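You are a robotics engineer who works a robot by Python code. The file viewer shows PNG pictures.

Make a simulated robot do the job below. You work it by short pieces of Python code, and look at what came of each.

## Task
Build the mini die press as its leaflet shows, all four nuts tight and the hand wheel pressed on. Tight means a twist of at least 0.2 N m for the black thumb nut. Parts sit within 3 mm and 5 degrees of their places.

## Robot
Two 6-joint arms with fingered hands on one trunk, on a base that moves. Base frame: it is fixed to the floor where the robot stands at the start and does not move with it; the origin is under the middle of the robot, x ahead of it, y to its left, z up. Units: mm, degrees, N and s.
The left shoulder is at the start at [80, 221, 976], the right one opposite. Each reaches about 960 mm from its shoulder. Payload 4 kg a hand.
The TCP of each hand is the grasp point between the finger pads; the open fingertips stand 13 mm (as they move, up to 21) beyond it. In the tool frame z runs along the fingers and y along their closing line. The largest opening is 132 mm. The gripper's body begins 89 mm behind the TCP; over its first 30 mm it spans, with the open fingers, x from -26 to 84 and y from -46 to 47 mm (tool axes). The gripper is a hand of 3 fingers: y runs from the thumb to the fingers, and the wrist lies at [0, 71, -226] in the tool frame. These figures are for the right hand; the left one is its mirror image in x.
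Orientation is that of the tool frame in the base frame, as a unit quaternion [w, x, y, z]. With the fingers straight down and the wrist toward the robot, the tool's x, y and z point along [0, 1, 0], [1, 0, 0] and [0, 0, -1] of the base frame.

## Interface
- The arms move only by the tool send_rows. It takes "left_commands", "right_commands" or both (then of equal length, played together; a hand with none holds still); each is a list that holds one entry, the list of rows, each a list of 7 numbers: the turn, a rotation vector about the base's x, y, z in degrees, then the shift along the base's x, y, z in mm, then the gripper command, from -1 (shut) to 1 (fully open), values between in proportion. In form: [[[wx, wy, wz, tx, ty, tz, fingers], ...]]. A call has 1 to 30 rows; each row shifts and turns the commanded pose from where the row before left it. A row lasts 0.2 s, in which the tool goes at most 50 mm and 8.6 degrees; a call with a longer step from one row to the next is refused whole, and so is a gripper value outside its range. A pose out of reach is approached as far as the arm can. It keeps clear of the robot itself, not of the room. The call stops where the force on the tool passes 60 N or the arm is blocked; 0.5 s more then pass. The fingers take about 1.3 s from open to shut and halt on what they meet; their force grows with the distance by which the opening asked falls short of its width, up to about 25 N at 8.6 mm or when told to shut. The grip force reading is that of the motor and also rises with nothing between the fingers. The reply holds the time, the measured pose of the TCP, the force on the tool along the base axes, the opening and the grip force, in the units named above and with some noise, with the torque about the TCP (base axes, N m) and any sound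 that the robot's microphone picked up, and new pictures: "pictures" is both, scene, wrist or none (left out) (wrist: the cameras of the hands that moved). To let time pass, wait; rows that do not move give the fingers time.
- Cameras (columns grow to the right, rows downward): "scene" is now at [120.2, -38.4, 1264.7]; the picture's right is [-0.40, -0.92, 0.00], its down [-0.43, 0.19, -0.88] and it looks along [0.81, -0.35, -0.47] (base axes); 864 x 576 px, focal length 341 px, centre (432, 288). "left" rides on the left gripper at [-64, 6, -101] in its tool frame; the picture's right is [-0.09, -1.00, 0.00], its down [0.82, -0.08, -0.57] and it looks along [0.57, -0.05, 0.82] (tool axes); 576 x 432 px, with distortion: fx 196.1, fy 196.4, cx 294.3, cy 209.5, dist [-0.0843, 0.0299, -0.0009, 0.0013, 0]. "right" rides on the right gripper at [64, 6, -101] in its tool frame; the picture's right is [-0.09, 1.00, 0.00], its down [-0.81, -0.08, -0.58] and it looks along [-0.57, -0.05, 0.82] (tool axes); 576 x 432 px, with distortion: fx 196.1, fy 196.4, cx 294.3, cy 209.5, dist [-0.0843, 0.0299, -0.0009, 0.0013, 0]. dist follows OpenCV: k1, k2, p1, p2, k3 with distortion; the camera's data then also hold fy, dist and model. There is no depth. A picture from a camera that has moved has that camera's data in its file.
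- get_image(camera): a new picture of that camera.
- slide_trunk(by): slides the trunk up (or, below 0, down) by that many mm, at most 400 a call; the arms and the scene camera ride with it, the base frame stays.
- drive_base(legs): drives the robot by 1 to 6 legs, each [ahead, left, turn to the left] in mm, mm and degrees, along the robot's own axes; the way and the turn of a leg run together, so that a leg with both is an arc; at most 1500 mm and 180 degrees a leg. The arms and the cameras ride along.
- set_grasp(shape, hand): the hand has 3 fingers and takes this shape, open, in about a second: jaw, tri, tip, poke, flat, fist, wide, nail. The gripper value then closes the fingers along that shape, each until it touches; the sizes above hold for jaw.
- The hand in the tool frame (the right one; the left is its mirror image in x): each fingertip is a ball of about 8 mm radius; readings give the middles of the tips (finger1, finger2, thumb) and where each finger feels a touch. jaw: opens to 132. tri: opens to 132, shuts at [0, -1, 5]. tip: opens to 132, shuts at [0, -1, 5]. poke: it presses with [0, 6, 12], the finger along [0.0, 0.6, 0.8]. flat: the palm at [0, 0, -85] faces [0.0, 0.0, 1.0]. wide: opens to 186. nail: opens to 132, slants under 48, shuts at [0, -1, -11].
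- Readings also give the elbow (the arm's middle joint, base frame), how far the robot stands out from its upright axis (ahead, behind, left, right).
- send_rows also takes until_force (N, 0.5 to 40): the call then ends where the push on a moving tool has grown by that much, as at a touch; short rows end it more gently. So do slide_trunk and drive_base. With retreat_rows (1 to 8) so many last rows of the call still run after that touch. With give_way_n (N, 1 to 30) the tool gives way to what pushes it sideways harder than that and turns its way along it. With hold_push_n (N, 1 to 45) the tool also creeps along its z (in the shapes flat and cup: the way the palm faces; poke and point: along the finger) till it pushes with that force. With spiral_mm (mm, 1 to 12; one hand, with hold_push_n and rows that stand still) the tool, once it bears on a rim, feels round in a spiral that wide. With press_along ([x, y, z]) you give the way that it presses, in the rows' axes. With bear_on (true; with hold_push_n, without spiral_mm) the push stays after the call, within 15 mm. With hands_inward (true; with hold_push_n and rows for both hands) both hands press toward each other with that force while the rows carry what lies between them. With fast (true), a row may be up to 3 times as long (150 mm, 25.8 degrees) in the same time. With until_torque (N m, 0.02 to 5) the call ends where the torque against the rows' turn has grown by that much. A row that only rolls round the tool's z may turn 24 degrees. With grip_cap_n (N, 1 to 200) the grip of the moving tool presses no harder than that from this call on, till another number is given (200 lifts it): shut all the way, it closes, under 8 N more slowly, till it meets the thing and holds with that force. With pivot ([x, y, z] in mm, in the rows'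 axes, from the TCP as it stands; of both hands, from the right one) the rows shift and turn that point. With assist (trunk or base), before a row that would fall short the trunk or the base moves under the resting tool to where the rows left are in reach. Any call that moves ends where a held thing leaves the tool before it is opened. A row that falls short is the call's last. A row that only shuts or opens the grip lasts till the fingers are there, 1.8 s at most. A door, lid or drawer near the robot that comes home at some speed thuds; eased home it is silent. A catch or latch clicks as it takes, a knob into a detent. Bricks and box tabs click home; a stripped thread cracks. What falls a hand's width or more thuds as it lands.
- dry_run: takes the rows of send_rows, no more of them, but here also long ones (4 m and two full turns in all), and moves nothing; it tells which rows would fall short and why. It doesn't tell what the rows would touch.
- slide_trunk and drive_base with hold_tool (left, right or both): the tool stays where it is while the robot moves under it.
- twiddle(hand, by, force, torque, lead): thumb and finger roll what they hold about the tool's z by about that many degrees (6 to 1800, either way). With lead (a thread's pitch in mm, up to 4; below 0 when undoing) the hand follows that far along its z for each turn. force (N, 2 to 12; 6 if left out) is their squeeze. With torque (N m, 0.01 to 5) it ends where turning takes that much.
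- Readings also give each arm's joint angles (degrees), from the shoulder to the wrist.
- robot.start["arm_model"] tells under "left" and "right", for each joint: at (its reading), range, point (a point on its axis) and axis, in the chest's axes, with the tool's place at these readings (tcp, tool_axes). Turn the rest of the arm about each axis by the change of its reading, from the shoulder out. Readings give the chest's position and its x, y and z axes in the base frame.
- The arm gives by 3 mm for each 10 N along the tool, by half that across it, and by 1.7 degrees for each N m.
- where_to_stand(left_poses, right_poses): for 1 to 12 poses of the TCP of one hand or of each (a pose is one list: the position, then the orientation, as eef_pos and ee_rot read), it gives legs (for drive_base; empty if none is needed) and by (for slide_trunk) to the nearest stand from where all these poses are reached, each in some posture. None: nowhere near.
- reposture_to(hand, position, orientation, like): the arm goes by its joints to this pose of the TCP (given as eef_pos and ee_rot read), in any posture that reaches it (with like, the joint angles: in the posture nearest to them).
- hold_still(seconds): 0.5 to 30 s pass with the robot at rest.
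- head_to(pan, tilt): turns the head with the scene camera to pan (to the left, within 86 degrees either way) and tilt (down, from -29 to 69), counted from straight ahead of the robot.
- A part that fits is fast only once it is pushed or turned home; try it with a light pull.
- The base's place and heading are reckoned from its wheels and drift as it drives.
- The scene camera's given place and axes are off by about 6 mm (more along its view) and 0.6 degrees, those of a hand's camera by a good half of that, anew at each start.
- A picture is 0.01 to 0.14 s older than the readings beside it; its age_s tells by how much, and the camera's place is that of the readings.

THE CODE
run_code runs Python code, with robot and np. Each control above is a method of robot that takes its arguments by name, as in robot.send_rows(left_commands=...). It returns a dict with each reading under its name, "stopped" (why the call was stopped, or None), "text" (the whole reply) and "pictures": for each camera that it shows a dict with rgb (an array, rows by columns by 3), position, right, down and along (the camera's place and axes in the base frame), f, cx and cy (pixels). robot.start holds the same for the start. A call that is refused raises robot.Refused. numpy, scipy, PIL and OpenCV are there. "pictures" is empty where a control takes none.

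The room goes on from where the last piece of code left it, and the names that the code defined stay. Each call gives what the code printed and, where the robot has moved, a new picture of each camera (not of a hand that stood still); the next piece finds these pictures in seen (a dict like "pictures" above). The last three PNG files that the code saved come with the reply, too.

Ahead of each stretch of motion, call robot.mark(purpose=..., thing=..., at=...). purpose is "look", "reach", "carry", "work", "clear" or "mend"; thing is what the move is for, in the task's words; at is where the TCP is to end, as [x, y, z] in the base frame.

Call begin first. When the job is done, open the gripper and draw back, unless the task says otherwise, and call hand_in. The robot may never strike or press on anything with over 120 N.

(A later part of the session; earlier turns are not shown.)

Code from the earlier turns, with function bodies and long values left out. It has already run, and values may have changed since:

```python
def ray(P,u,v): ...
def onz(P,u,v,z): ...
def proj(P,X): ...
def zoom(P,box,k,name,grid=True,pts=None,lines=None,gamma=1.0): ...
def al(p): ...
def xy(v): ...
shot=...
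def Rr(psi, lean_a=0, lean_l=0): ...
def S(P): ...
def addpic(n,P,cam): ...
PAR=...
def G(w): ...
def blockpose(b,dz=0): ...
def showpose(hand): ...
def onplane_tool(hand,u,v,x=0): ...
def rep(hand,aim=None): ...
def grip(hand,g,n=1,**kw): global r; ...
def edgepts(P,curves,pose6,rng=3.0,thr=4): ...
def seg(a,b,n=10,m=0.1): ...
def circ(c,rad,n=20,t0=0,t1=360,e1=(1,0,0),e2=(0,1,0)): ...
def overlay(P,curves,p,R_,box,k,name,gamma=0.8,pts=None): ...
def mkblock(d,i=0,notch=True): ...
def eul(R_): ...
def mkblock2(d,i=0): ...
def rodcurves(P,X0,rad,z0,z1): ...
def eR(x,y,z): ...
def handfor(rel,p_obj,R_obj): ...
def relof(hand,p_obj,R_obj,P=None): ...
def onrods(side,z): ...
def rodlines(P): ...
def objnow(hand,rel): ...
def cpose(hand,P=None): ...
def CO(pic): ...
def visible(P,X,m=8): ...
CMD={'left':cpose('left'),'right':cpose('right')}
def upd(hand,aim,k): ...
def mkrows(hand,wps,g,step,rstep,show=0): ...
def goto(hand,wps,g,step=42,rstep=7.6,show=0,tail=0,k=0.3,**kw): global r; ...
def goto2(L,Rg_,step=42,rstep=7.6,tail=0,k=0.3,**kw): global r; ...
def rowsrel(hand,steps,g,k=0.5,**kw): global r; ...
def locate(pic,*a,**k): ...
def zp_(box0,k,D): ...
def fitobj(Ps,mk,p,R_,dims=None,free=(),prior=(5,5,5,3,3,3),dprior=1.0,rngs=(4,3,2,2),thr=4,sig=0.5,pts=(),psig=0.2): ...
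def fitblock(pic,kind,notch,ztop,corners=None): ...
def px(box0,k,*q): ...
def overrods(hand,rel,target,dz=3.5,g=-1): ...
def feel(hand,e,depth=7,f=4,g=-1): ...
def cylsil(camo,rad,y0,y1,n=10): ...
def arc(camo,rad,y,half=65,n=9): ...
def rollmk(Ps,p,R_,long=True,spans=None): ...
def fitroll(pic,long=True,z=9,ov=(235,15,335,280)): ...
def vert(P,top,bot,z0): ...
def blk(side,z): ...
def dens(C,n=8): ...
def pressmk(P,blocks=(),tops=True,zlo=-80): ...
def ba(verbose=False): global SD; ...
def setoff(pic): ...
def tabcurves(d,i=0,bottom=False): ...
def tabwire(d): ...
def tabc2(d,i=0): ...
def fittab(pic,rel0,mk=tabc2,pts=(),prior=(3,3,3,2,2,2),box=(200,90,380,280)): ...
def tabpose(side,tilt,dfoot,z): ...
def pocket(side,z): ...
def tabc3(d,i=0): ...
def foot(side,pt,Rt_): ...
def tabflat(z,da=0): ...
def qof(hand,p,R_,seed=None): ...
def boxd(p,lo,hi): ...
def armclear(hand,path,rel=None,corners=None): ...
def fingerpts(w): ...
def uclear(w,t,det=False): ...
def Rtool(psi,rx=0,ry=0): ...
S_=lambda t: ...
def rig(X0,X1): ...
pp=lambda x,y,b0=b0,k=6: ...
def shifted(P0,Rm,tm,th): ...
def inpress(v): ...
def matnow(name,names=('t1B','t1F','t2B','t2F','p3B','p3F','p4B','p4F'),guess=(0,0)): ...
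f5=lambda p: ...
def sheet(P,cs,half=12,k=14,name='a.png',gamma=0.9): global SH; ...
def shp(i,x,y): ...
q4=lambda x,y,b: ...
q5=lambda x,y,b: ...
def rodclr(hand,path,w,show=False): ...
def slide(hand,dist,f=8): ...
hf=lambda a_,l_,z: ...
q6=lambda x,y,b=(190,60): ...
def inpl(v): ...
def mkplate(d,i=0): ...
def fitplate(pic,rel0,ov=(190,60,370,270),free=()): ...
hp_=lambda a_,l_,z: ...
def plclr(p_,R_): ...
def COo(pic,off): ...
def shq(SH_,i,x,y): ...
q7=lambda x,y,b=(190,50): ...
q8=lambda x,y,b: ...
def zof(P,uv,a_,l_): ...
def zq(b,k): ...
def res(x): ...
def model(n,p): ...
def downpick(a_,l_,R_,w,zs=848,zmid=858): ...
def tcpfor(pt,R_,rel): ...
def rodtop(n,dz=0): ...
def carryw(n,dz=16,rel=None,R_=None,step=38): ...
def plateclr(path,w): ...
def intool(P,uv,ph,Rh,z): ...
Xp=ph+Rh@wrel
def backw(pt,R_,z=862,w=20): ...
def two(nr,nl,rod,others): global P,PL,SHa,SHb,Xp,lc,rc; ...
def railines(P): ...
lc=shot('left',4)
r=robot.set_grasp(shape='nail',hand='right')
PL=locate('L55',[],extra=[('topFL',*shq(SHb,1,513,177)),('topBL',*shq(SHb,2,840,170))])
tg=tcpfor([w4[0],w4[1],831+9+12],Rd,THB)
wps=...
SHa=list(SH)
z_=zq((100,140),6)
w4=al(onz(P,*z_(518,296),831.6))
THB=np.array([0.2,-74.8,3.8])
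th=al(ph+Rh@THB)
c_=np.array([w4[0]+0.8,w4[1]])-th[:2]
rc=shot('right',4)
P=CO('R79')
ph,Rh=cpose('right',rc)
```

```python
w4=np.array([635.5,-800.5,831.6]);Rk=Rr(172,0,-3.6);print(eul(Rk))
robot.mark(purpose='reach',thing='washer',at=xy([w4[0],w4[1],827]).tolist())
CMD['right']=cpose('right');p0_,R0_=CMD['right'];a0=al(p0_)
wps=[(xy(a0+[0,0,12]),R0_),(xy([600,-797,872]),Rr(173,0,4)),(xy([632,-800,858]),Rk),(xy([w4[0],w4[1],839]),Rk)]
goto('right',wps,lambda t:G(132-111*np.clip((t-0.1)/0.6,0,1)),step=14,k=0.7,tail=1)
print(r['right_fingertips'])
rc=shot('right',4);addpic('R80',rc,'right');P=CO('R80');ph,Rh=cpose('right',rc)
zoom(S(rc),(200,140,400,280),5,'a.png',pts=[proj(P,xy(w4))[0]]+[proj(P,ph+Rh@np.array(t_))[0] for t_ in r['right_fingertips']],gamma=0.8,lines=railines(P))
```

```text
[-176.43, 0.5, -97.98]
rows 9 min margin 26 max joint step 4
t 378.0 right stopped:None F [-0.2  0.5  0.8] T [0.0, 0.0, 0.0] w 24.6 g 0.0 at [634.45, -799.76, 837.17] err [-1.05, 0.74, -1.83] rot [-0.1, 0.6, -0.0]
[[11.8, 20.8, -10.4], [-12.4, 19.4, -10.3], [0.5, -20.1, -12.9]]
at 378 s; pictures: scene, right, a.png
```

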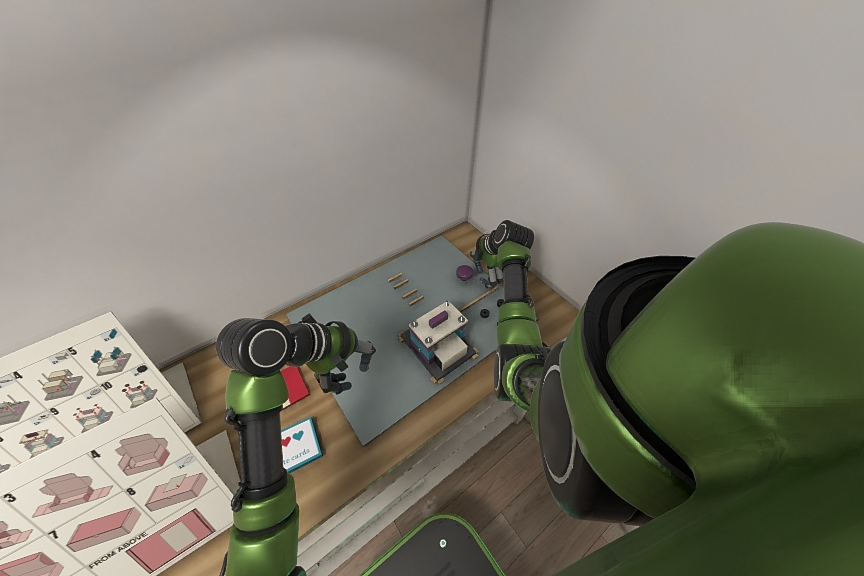

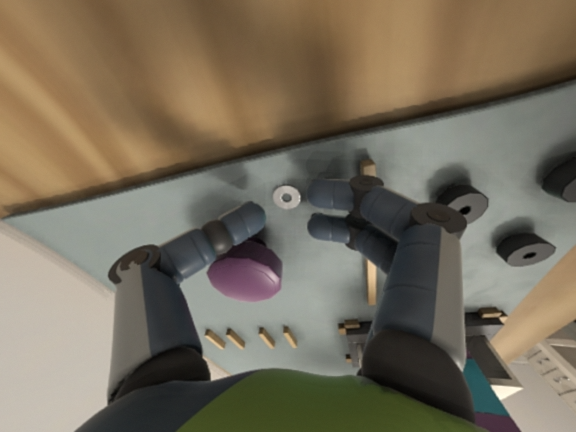

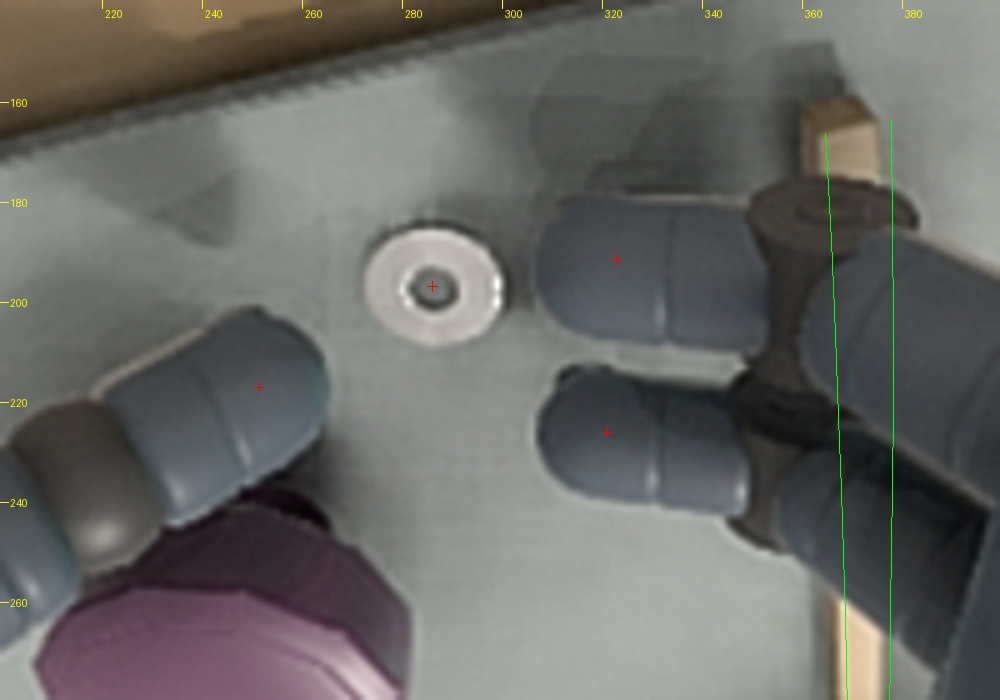

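```python
z_=zq((200,140),5)
def intoolx(P,uv,ph,Rh,x):
    o,d=ray(P,*uv);dl=Rh.T@d;ol=Rh.T@(o-ph);return ol+dl*(x-ol[0])/dl[0]
for x in(20,21,22): print([intoolx(P,z_(*q),ph,Rh,x) for q in((833,215),(748,215),(918,215))])
print('washer',Rh.T@(onz(P,*z_(434,288),831.6)-ph))
for q in((803,135),(877,130),(832,620),(880,620)): X=onz(P,*z_(*q),837);print(al(X),Rh.T@(X-ph))
```

```text
[array([ 20. ,  40.3, -19.3]), array([ 20. ,  32.5, -18. ]), array([ 20. ,  47.9, -20.6])]
[array([ 21. ,  39.6, -21.1]), array([ 21. ,  32. , -19.8]), array([ 21. ,  47. , -22.3])]
[array([ 22. ,  38.9, -22.9]), array([ 22. ,  31.5, -21.6]), array([ 22. ,  46.2, -24.1])]
washer [ 0.3 -0.6  5.6]
[ 589.7 -814.3  837. ] [20.6 42.2 -2.1]
[ 581.9 -813.2  837. ] [20.7 50.1 -2.6]
[ 588.3 -731.1  837. ] [-61.6  55.2  -2.4]
[ 580.9 -729.5  837. ] [-62.1  62.7  -2.8]
at 378 s; pictures: none, as the robot has not moved
```

```python
CMD['right']=cpose('right')
rowsrel('right',[(0,-0.4,0,1.0,0,-3),(0,0,0,0.3,0,-3)]+[(0,0,-1.3)]*7,G(20),until_force=2.5,k=1)
rowsrel('right',[(0,0,0)]*4,G(20),hold_push_n=3.5);print(r['right_fingertips'],eul(cpose('right')[1]))
rc=shot('right',4);addpic('R81',rc,'right');P=CO('R81');ph,Rh=cpose('right',rc)
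zoom(S(rc),(245,165,335,250),10,'a.png',pts=[proj(P,ph+Rh@np.array(t_))[0] for t_ in r['right_fingertips']]+[proj(P,ph+Rh@np.array([0.3,0,-4.3]))[0]],gamma=0.7)
```

```text
t 380.4 right stopped:stopped in row 9 (right hand): the force on the tool changed by as much as was asked; the commanded pose now lies on the row's line, as far along as the tool got F [-0.6  1.   3.2] T [-0.0, 0.05, -0.03] w 20.0 g 0.1 at [635.37, -798.97, 826.32] err [-0.38, 0.8, 4.26] rot [0.3, -0.22, 0.05]
  > right_touch: [[12.2, 18.4, -3.2], -, -]
  > stopped in row 9 (right hand): the force on the tool changed by as much as was asked; the commanded pose now lies on the row's line, as far along as the tool got
t 381.5 right stopped:None F [ 0.5 -0.7  2.4] T [0.02, 0.1, 0.03] w 20.3 g 0.1 at [635.3, -798.96, 826.11] err [-0.07, 0.01, -0.21] rot [-0.02, -0.04, 0.03]
  > right_touch: [[12.3, 17.5, -2.4], [-11.0, 18.0, -2.8], -]
[[12.5, 17.7, -11.6], [-11.6, 17.7, -11.4], [0.0, -19.5, -11.8]] [-176.4, 0.68, -97.9]
at 382 s; pictures: scene, right, a.png
```

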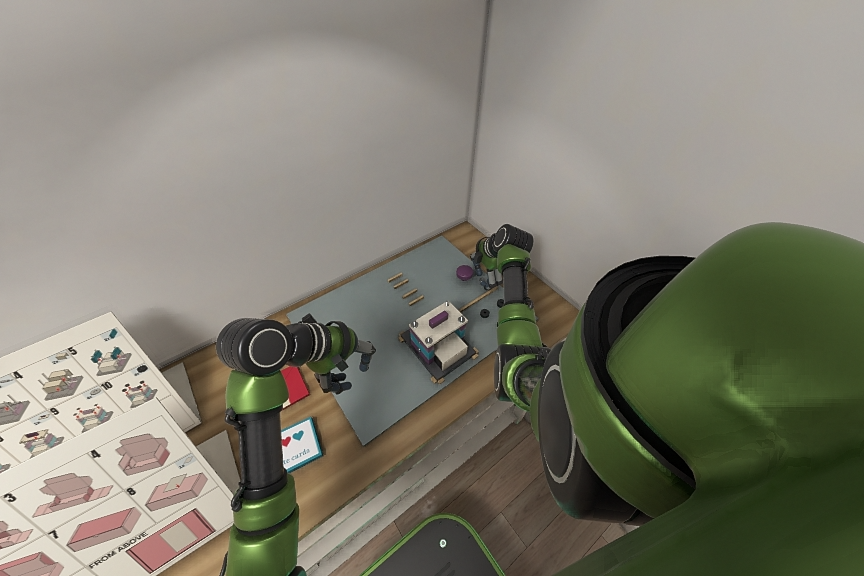

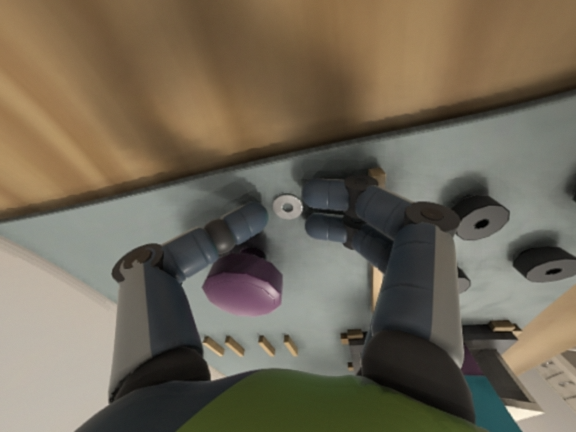

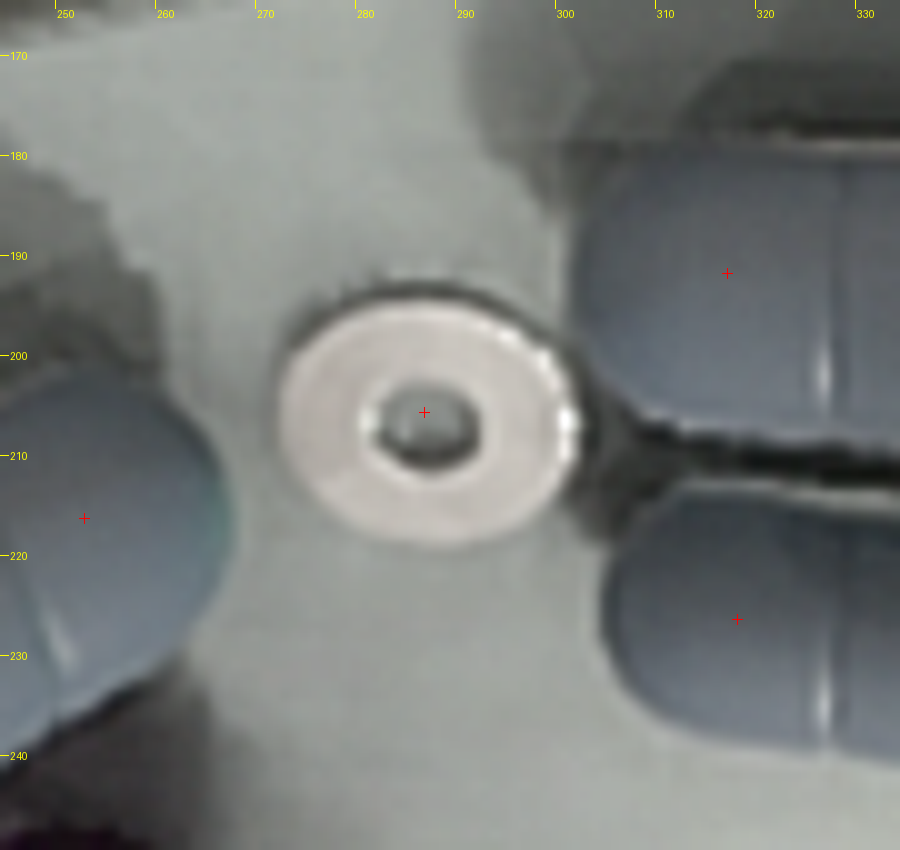

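```python
rowsrel('right',[(0,0,0)]*6,-1,hold_push_n=3,grip_cap_n=5);print(r['right_fingertips'])
rc=shot('right',4);addpic('R82',rc,'right');P=CO('R82');ph,Rh=cpose('right',rc)
zoom(S(rc),(245,165,335,250),10,'a.png',pts=[proj(P,ph+Rh@np.array(t_))[0] for t_ in r['right_fingertips']],gamma=0.7)
```

```text
t 383.3 right stopped:None F [0.3 0.9 1.8] T [-0.02, -0.0, -0.02] w 4.9 g 5.0 at [634.51, -801.04, 826.26] err [-0.79, -2.08, 0.15] rot [-0.15, -0.02, -0.15]
  > right_touch: [[8.8, 5.7, -3.0], [-8.6, 5.3, -3.1], [-1.1, -8.7, -2.1]]
[[12.0, 10.3, -11.4], [-11.6, 10.1, -11.0], [-0.7, -11.3, -11.7]]
at 383 s; pictures: scene, right, a.png
```

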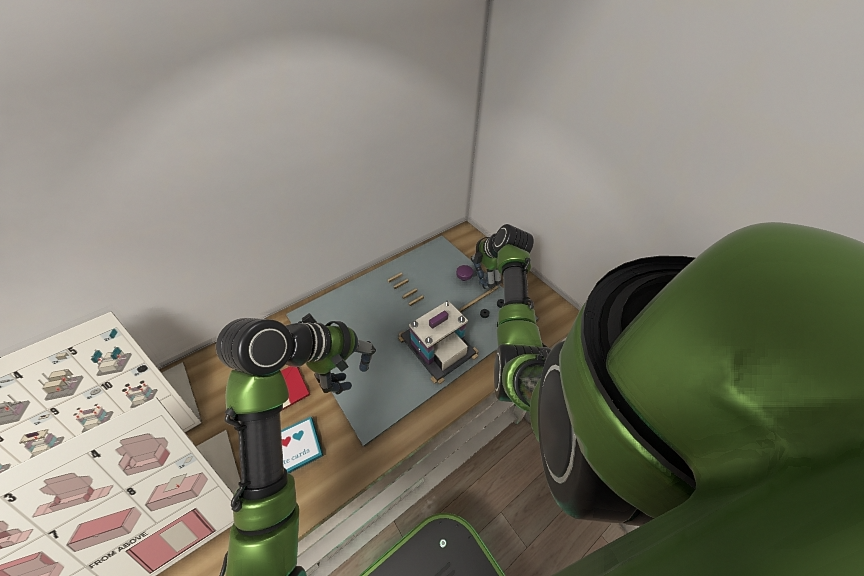

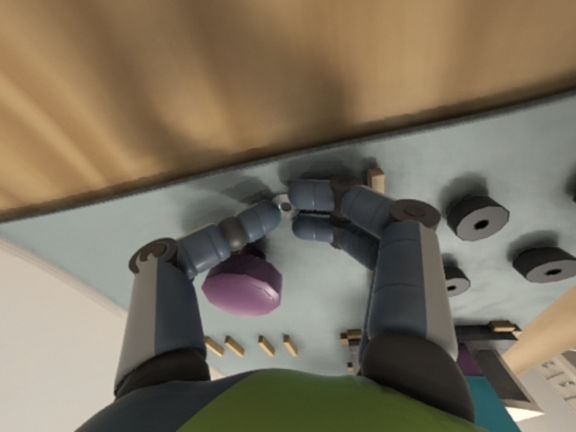

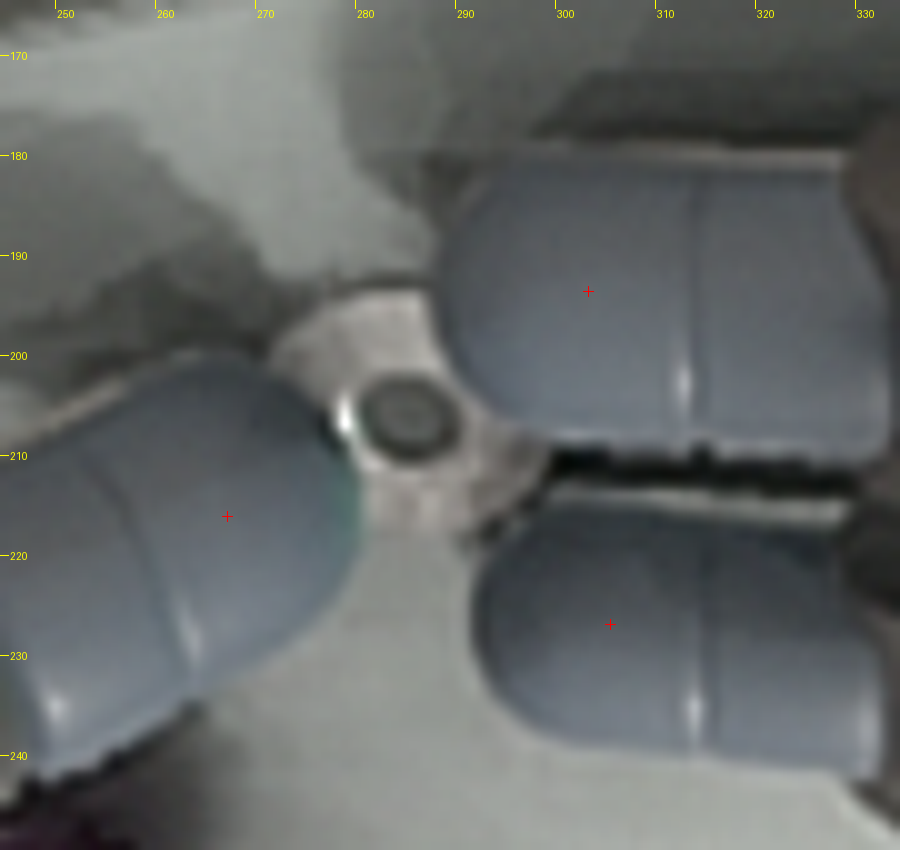

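```python
wrel=intool(P,zq((245,165),10)(409,415),ph,Rh,-4.1);print(wrel)
CMD['right']=cpose('right');p0_,R0_=CMD['right'];a0=al(p0_)
Rn=Rr(192,0,0)@Rr(172,0,0).T@R0_;print(eul(Rn))
Rm=Rr(182,0,0)@Rr(172,0,0).T@R0_
tg=tcpfor(rodtop('BR',13),Rn,wrel)
wps=[(xy(a0+[-4,2,45]),R0_),(xy([600,-725,940]),Rm),(xy([570,-640,970]),Rn),(xy([561,-607,969]),Rn),tg]
robot.mark(purpose='carry',thing='washer',at=(xy(rodtop('BR',-3))-Rn@wrel).tolist())
rowsrel('right',[(0,0,4),(0,0,8)],-1,k=0.5)
if r['right_gripper_width']>3:
    goto('right',wps,-1,step=32,k=0.6)
    print(r['right_fingertips'])
    two('R83','L57','BR',('BL','n1'.replace('n1','FL')))
    sheet(lc,[np.clip(proj(PL,Xp)[0],14,562)]+[np.clip(proj(PL,xy(rodtop(n)))[0],14,562) for n in ('FL','BL','FR')],half=14,k=12,name='b.png');SHb=list(SH)
    zoom(S(rc),(250,150,400,300),6,'c.png',pts=[proj(P,xy(rodtop(n)))[0] for n in('BR','FR','BL','FL')])
```

```text
[ 0.1 -0.9 -4.1]
[-176.36, 0.54, -78.05]
t 384.2 right stopped:None F [-0.5 -0.5  0. ] T [0.0, 0.01, -0.01] w 4.3 g 5.3 at [632.77, -800.01, 838.53] err [-1.74, 1.02, 0.27] rot [-0.02, 0.01, 0.08]
  > right_touch: [[7.0, 4.9, -2.4], [-7.7, 4.7, -2.5], [-2.6, -9.4, -2.7]]
rows 10 min margin 20 max joint step 7
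t 386.7 right stopped:None F [-0.6 -0.2 -0.1] T [-0.04, 0.01, -0.02] w 4.0 g 5.0 at [559.82, -595.99, 960.11] err [1.06, 3.11, -1.47] rot [0.13, 0.1, -0.06]
  > right_touch: [[6.8, 4.6, -3.1], [-6.2, 3.2, -3.4], [-1.9, -9.5, -1.5]]
[[12.2, 10.4, -10.0], [-11.4, 10.2, -10.4], [0.0, -10.5, -11.7]]
pred offset [ 1.1  3.1 11.5]
at 387 s; pictures: scene, right, a.png, b.png, c.png
```

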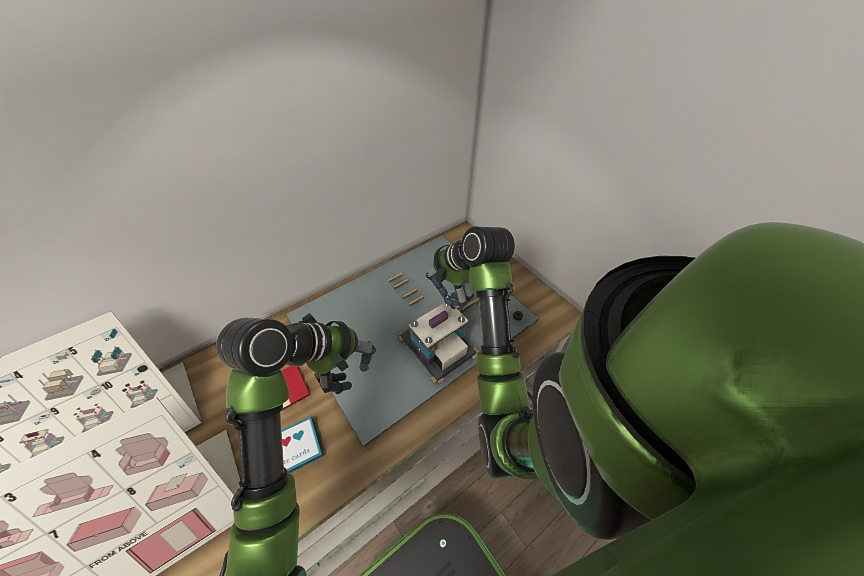

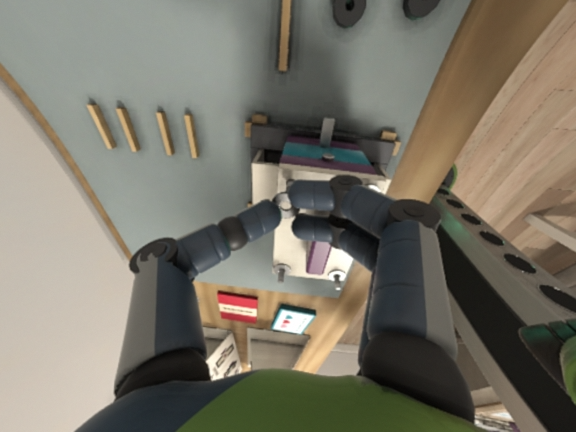

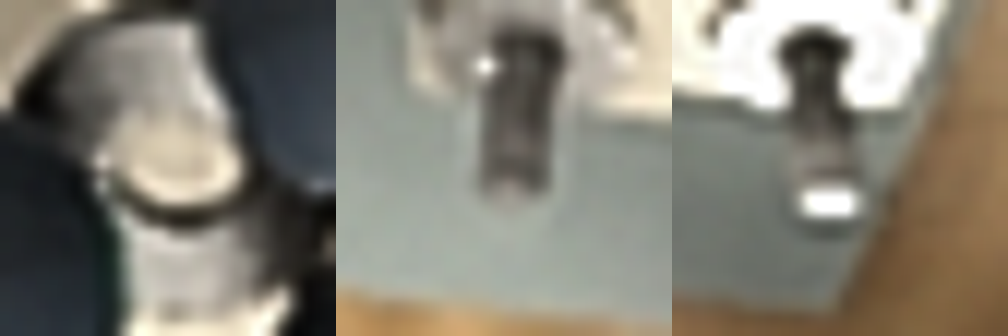

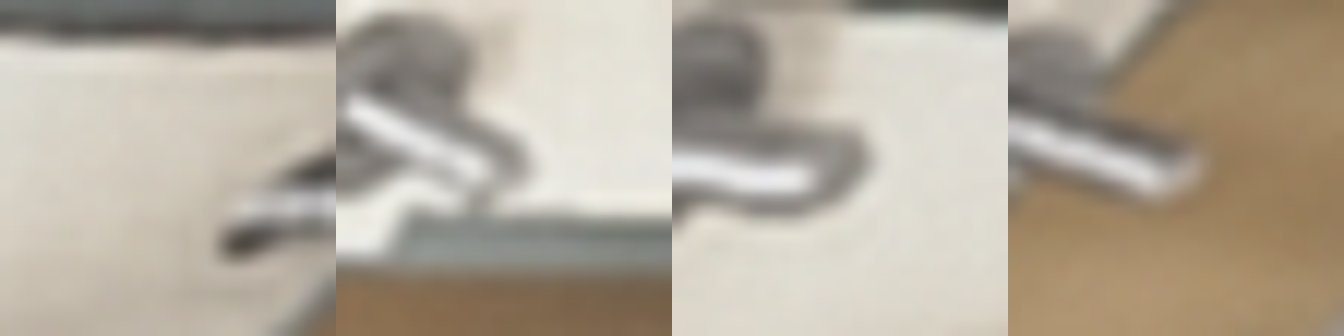

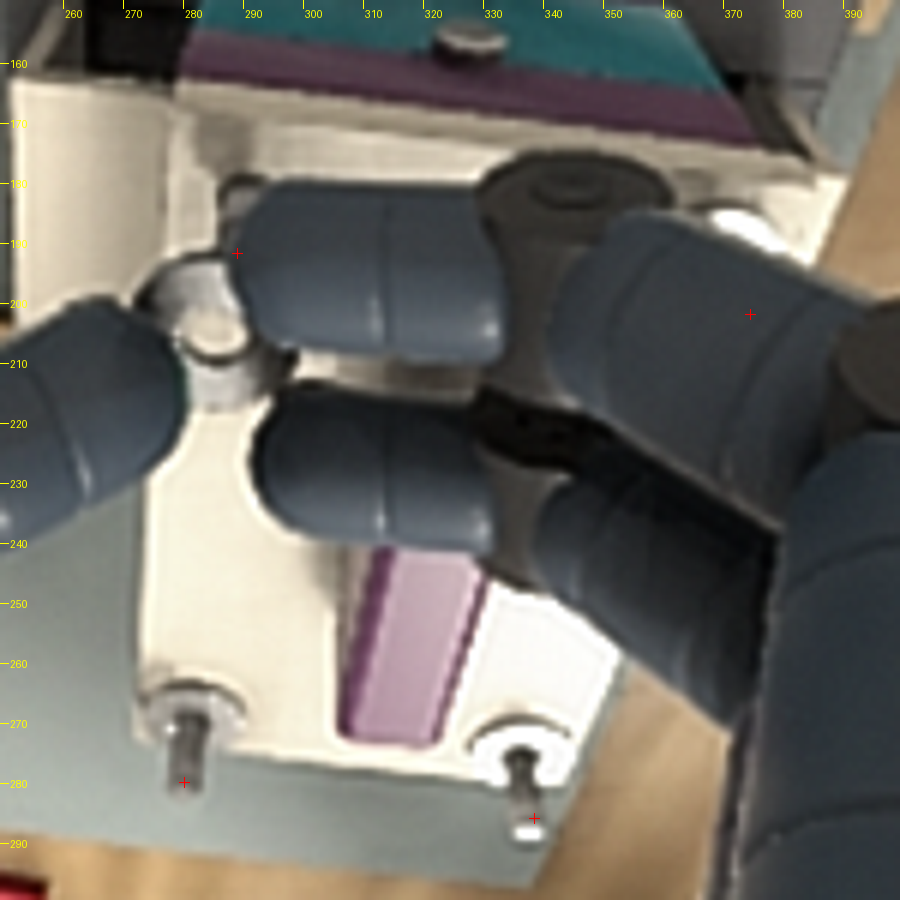

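```python
zoom(S(rc),(320,0,380,40),14,'a.png',gamma=0.5)
P=locate('R83',[],extra=[('topBL',*shq(SHa,1,512,197)),('topFL',*shq(SHa,2,830,202)),('n1',349.3,5.2)],zprior=1.5)
ph,Rh=cpose('right',rc)
q_=intool(P,shq(SHa,0,175,165),ph,Rh,-3.7);print(q_,al(ph+Rh@q_)-rodtop('BR'))
print(proj(P,xy(model('n1',PAR))),proj(P,xy(rodtop('BR',-16.7))))
```

```text
locate R83 d [0.24, -3.26, -0.25] OFF [1.45, -1.79, -0.6] res [0.1, 0.3, 0.3, -0.2, -0.4, -0.0]
[ 0.4 -1.1 -3.7] [ 1.6 -0.4 10.9]
[[348.9   5.2]] [[290.7 183.7]]
at 387 s; pictures: a.png
```

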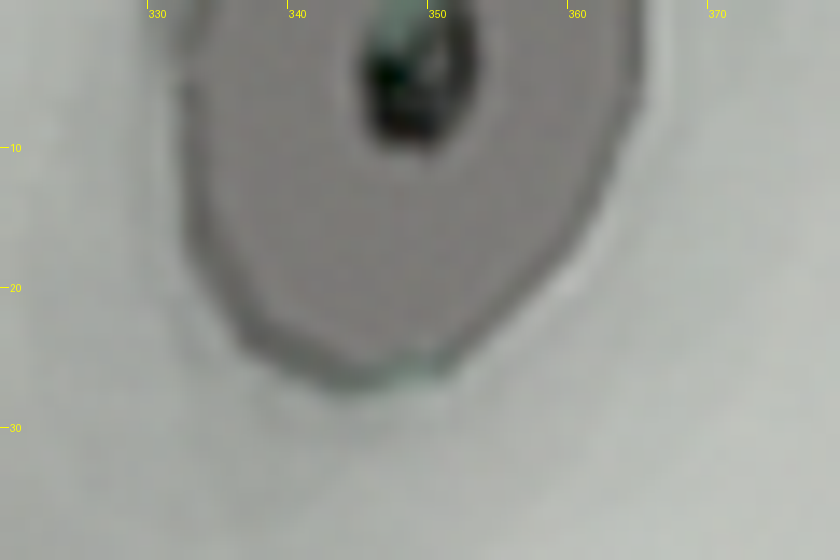

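```python
wrel=q_;CMD['right']=cpose('right')
rowsrel('right',[(-1,0.3,-3),(-0.6,0.1,-3),(0,0,-1.4)],-1,k=1)
rc=shot('right',4);addpic('R84',rc,'right');P=CO('R84');ph,Rh=cpose('right',rc);Xp=ph+Rh@wrel;print(al(Xp)-rodtop('BR'))
sheet(rc,[proj(P,Xp)[0]]+[proj(P,xy(rodtop(n)))[0] for n in('BL','FL')],half=14,k=12,name='a.png',gamma=1.2);SHa=list(SH)
zoom(S(rc),(270,175,305,220),20,'c.png',pts=np.r_[proj(P,xy(rodtop('BR'))),proj(P,xy(rodtop('BR',-16.7)))],gamma=1.0)
```

```text
t 387.8 right stopped:None F [ 0.2 -0.1 -0.2] T [-0.01, 0.0, 0.0] w 4.0 g 5.1 at [558.51, -600.55, 953.01] err [0.05, -1.7, 0.54] rot [-0.05, 0.01, -0.08]
  > right_touch: [[7.1, 5.2, -3.0], [-7.3, 3.8, -2.6], [-2.4, -9.4, -1.9]]
[-0.  -1.7  4. ]
at 388 s; pictures: scene, right, a.png, c.png
```

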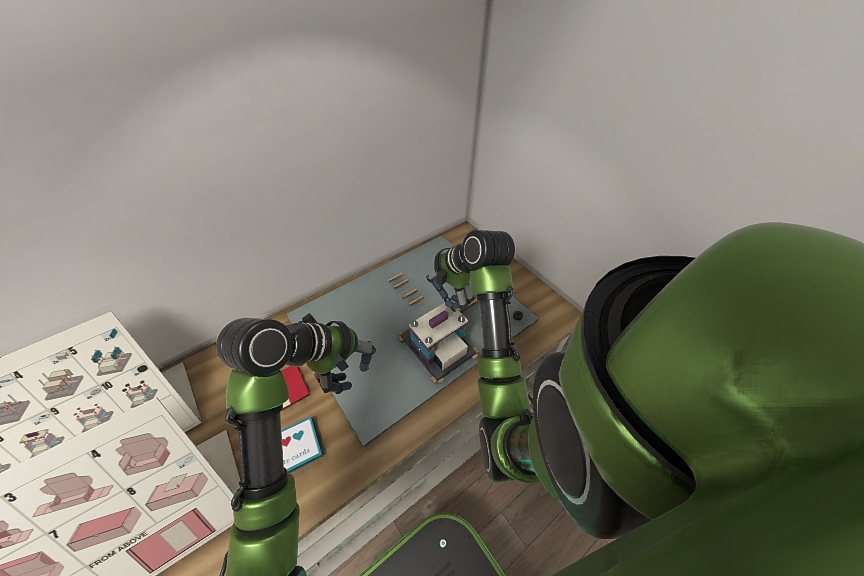

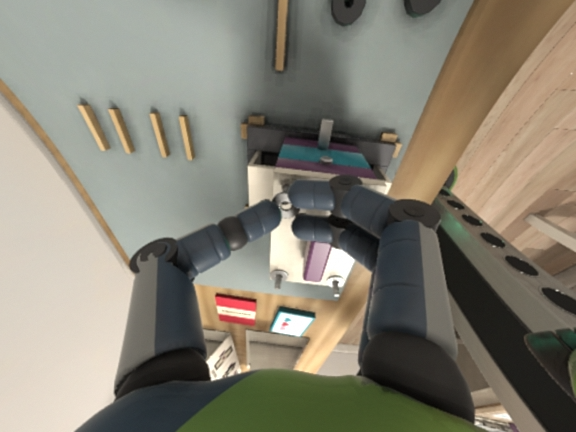

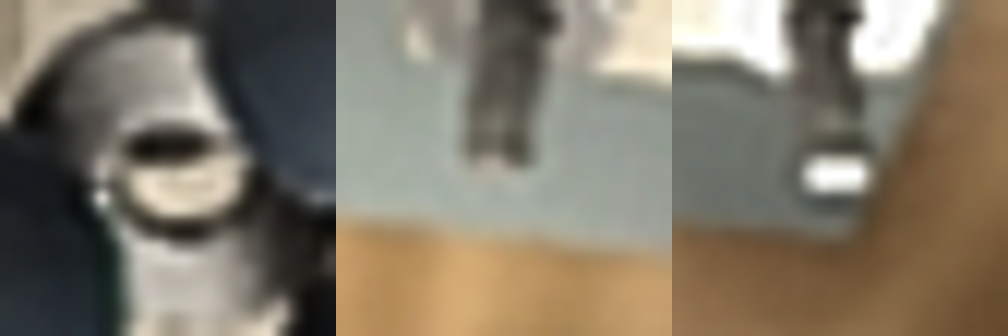

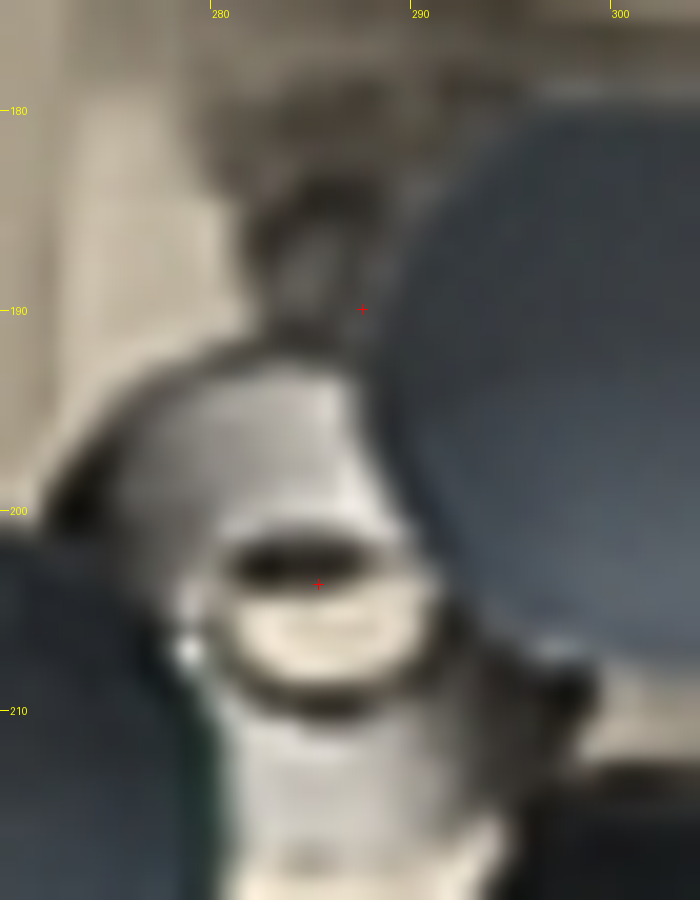

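```python
P=locate('R84',[],extra=[('topBL',*shq(SHa,1,497,168)),('topFL',*shq(SHa,2,836,175)),('topBR',284.5,201.0)],zprior=1.0)
ph,Rh=cpose('right',rc)
q_=intool(P,shq(SHa,0,176,177),ph,Rh,-3.7);o_=al(ph+Rh@q_)-rodtop('BR');print(q_,o_)
assert np.abs(o_[:2]).max()<1.6
CMD['right']=cpose('right')
rowsrel('right',[(-o_[0],-o_[1]*0.7,-1.0)]+[(0,0,-1.3)]*5,-1,until_force=1.2,k=1)
print(r['right_fingertips'])
rc=shot('right',4);addpic('R85',rc,'right');P=CO('R85')
zoom(S(rc),(270,175,305,220),20,'c.png',pts=np.r_[proj(P,xy(rodtop('BR'))),proj(P,xy(rodtop('BR',-16.7)))],gamma=1.0)
```

```text
locate R84 d [-0.89, 2.17, -0.59] OFF [0.56, 0.38, -1.19] res [0.0, 0.0, 0.5, -0.5, -0.3, 0.2]
[ 0.4 -1.1 -3.7] [-0.9  0.5  3.4]
t 389.2 right stopped:stopped in row 5 (right hand): the force on the tool changed by as much as was asked; the commanded pose now lies on the row's line, as far along as the tool got F [-0.  -0.3  0.2] T [0.0, -0.02, 0.05] w 3.5 g 5.3 at [557.76, -599.54, 949.7] err [-0.8, -0.83, 4.78] rot [0.07, 0.02, 0.1]
  > right_touch: [[6.3, 3.6, -3.5], [-7.1, 3.2, -3.0], [-1.7, -10.6, -0.6]]
  > stopped in row 5 (right hand): the force on the tool changed by as much as was asked; the commanded pose now lies on the row's line, as far along as the tool got
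[[12.0, 10.0, -10.9], [-12.5, 9.2, -11.3], [0.8, -11.6, -11.1]]
at 389 s; pictures: scene, c.png
```

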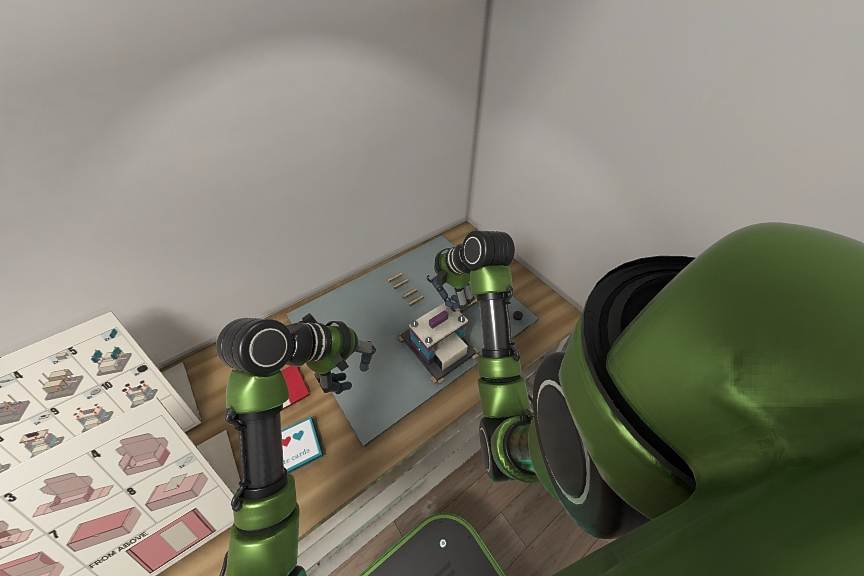

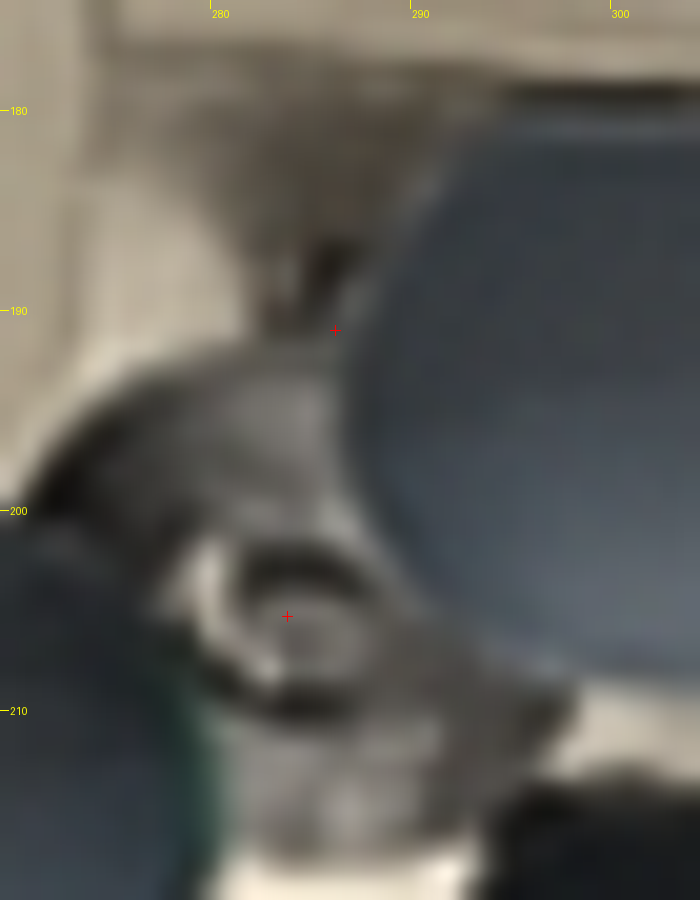

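```python
rowsrel('right',[(0.2,0,-1.0),(0,0,-1.0),(0,0,-1.0)],-1,until_force=2.5,k=1)
print(r['right_fingertips'])
rc=shot('right',4);addpic('R86',rc,'right');P=CO('R86')
zoom(S(rc),(270,175,305,220),20,'c.png',pts=np.r_[proj(P,xy(rodtop('BR'))),proj(P,xy(rodtop('BR',-16.7)))],gamma=1.0)
```

```text
t 390.4 right stopped:None F [-0.5  0.6  0.6] T [0.01, 0.01, 0.02] w 0.0 g 1.4 at [558.16, -599.22, 947.3] err [0.2, 0.32, 0.59] rot [0.08, -0.03, 0.03]
  > right_touch: [-, [-6.4, 2.1, -6.1], [-5.5, -4.5, -2.6]]
[[11.2, 6.8, -12.2], [-11.3, 7.3, -10.6], [0.5, -7.2, -13.7]]
at 390 s; pictures: scene, right, c.png
```

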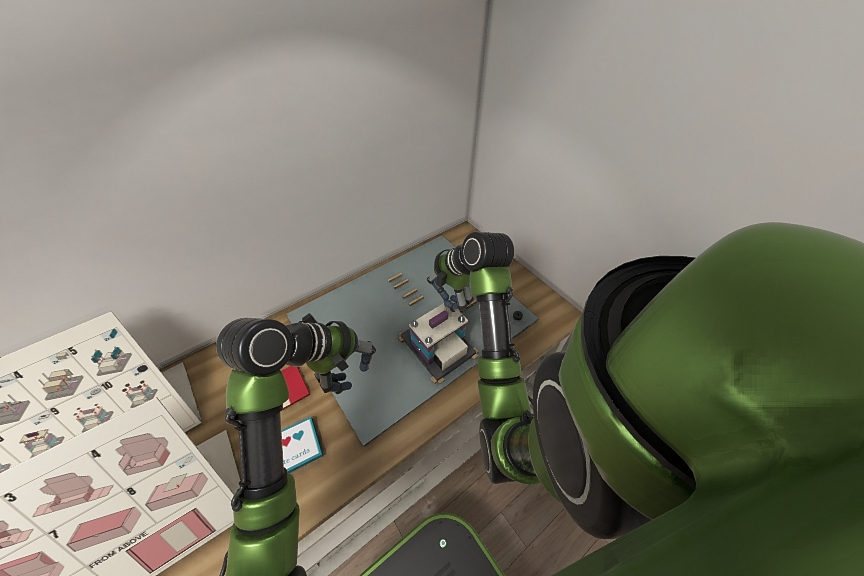

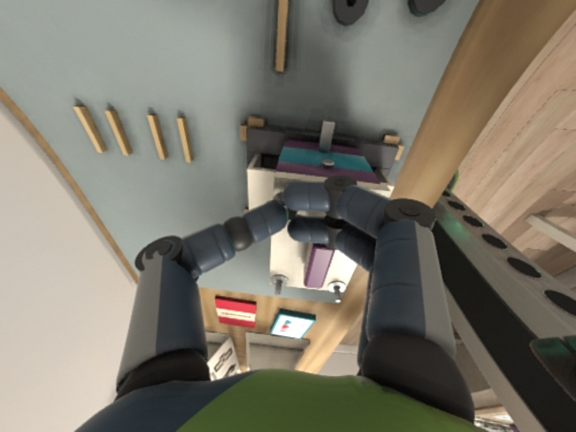

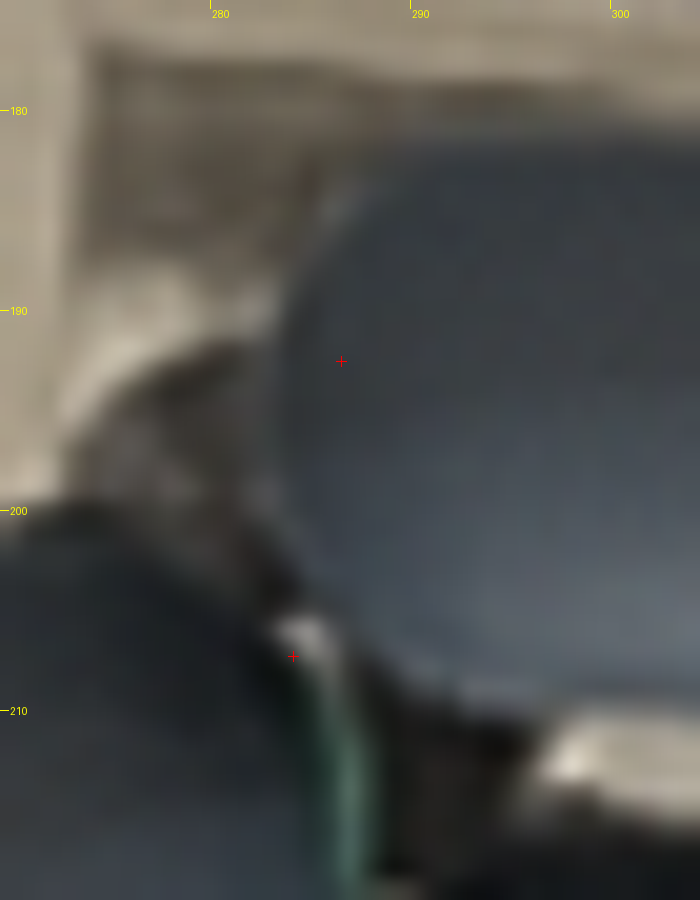

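```python
rowsrel('right',[(0,0,0),(0,0,-0.3),(0,0,-0.3),(0,0,0),(0,0,0),(0,0,0)],[G(4),G(8),G(12),G(16),G(22),G(22)],k=1)
rc=shot('right',4);addpic('R87',rc,'right');P=CO('R87')
zoom(S(rc),(250,160,325,235),12,'c.png',pts=np.r_[proj(P,xy(rodtop('BR'))),proj(P,xy(rodtop('BR',-15.1)))],gamma=1.0)
```

```text
t 392.6 right stopped:None F [ 0.6 -0.1 -0.6] T [0.0, 0.0, 0.0] w 22.3 g 0.1 at [558.64, -599.21, 946.12] err [0.48, 0.01, -0.58] rot [-0.15, 0.0, -0.06]
at 393 s; pictures: scene, right, c.png
```

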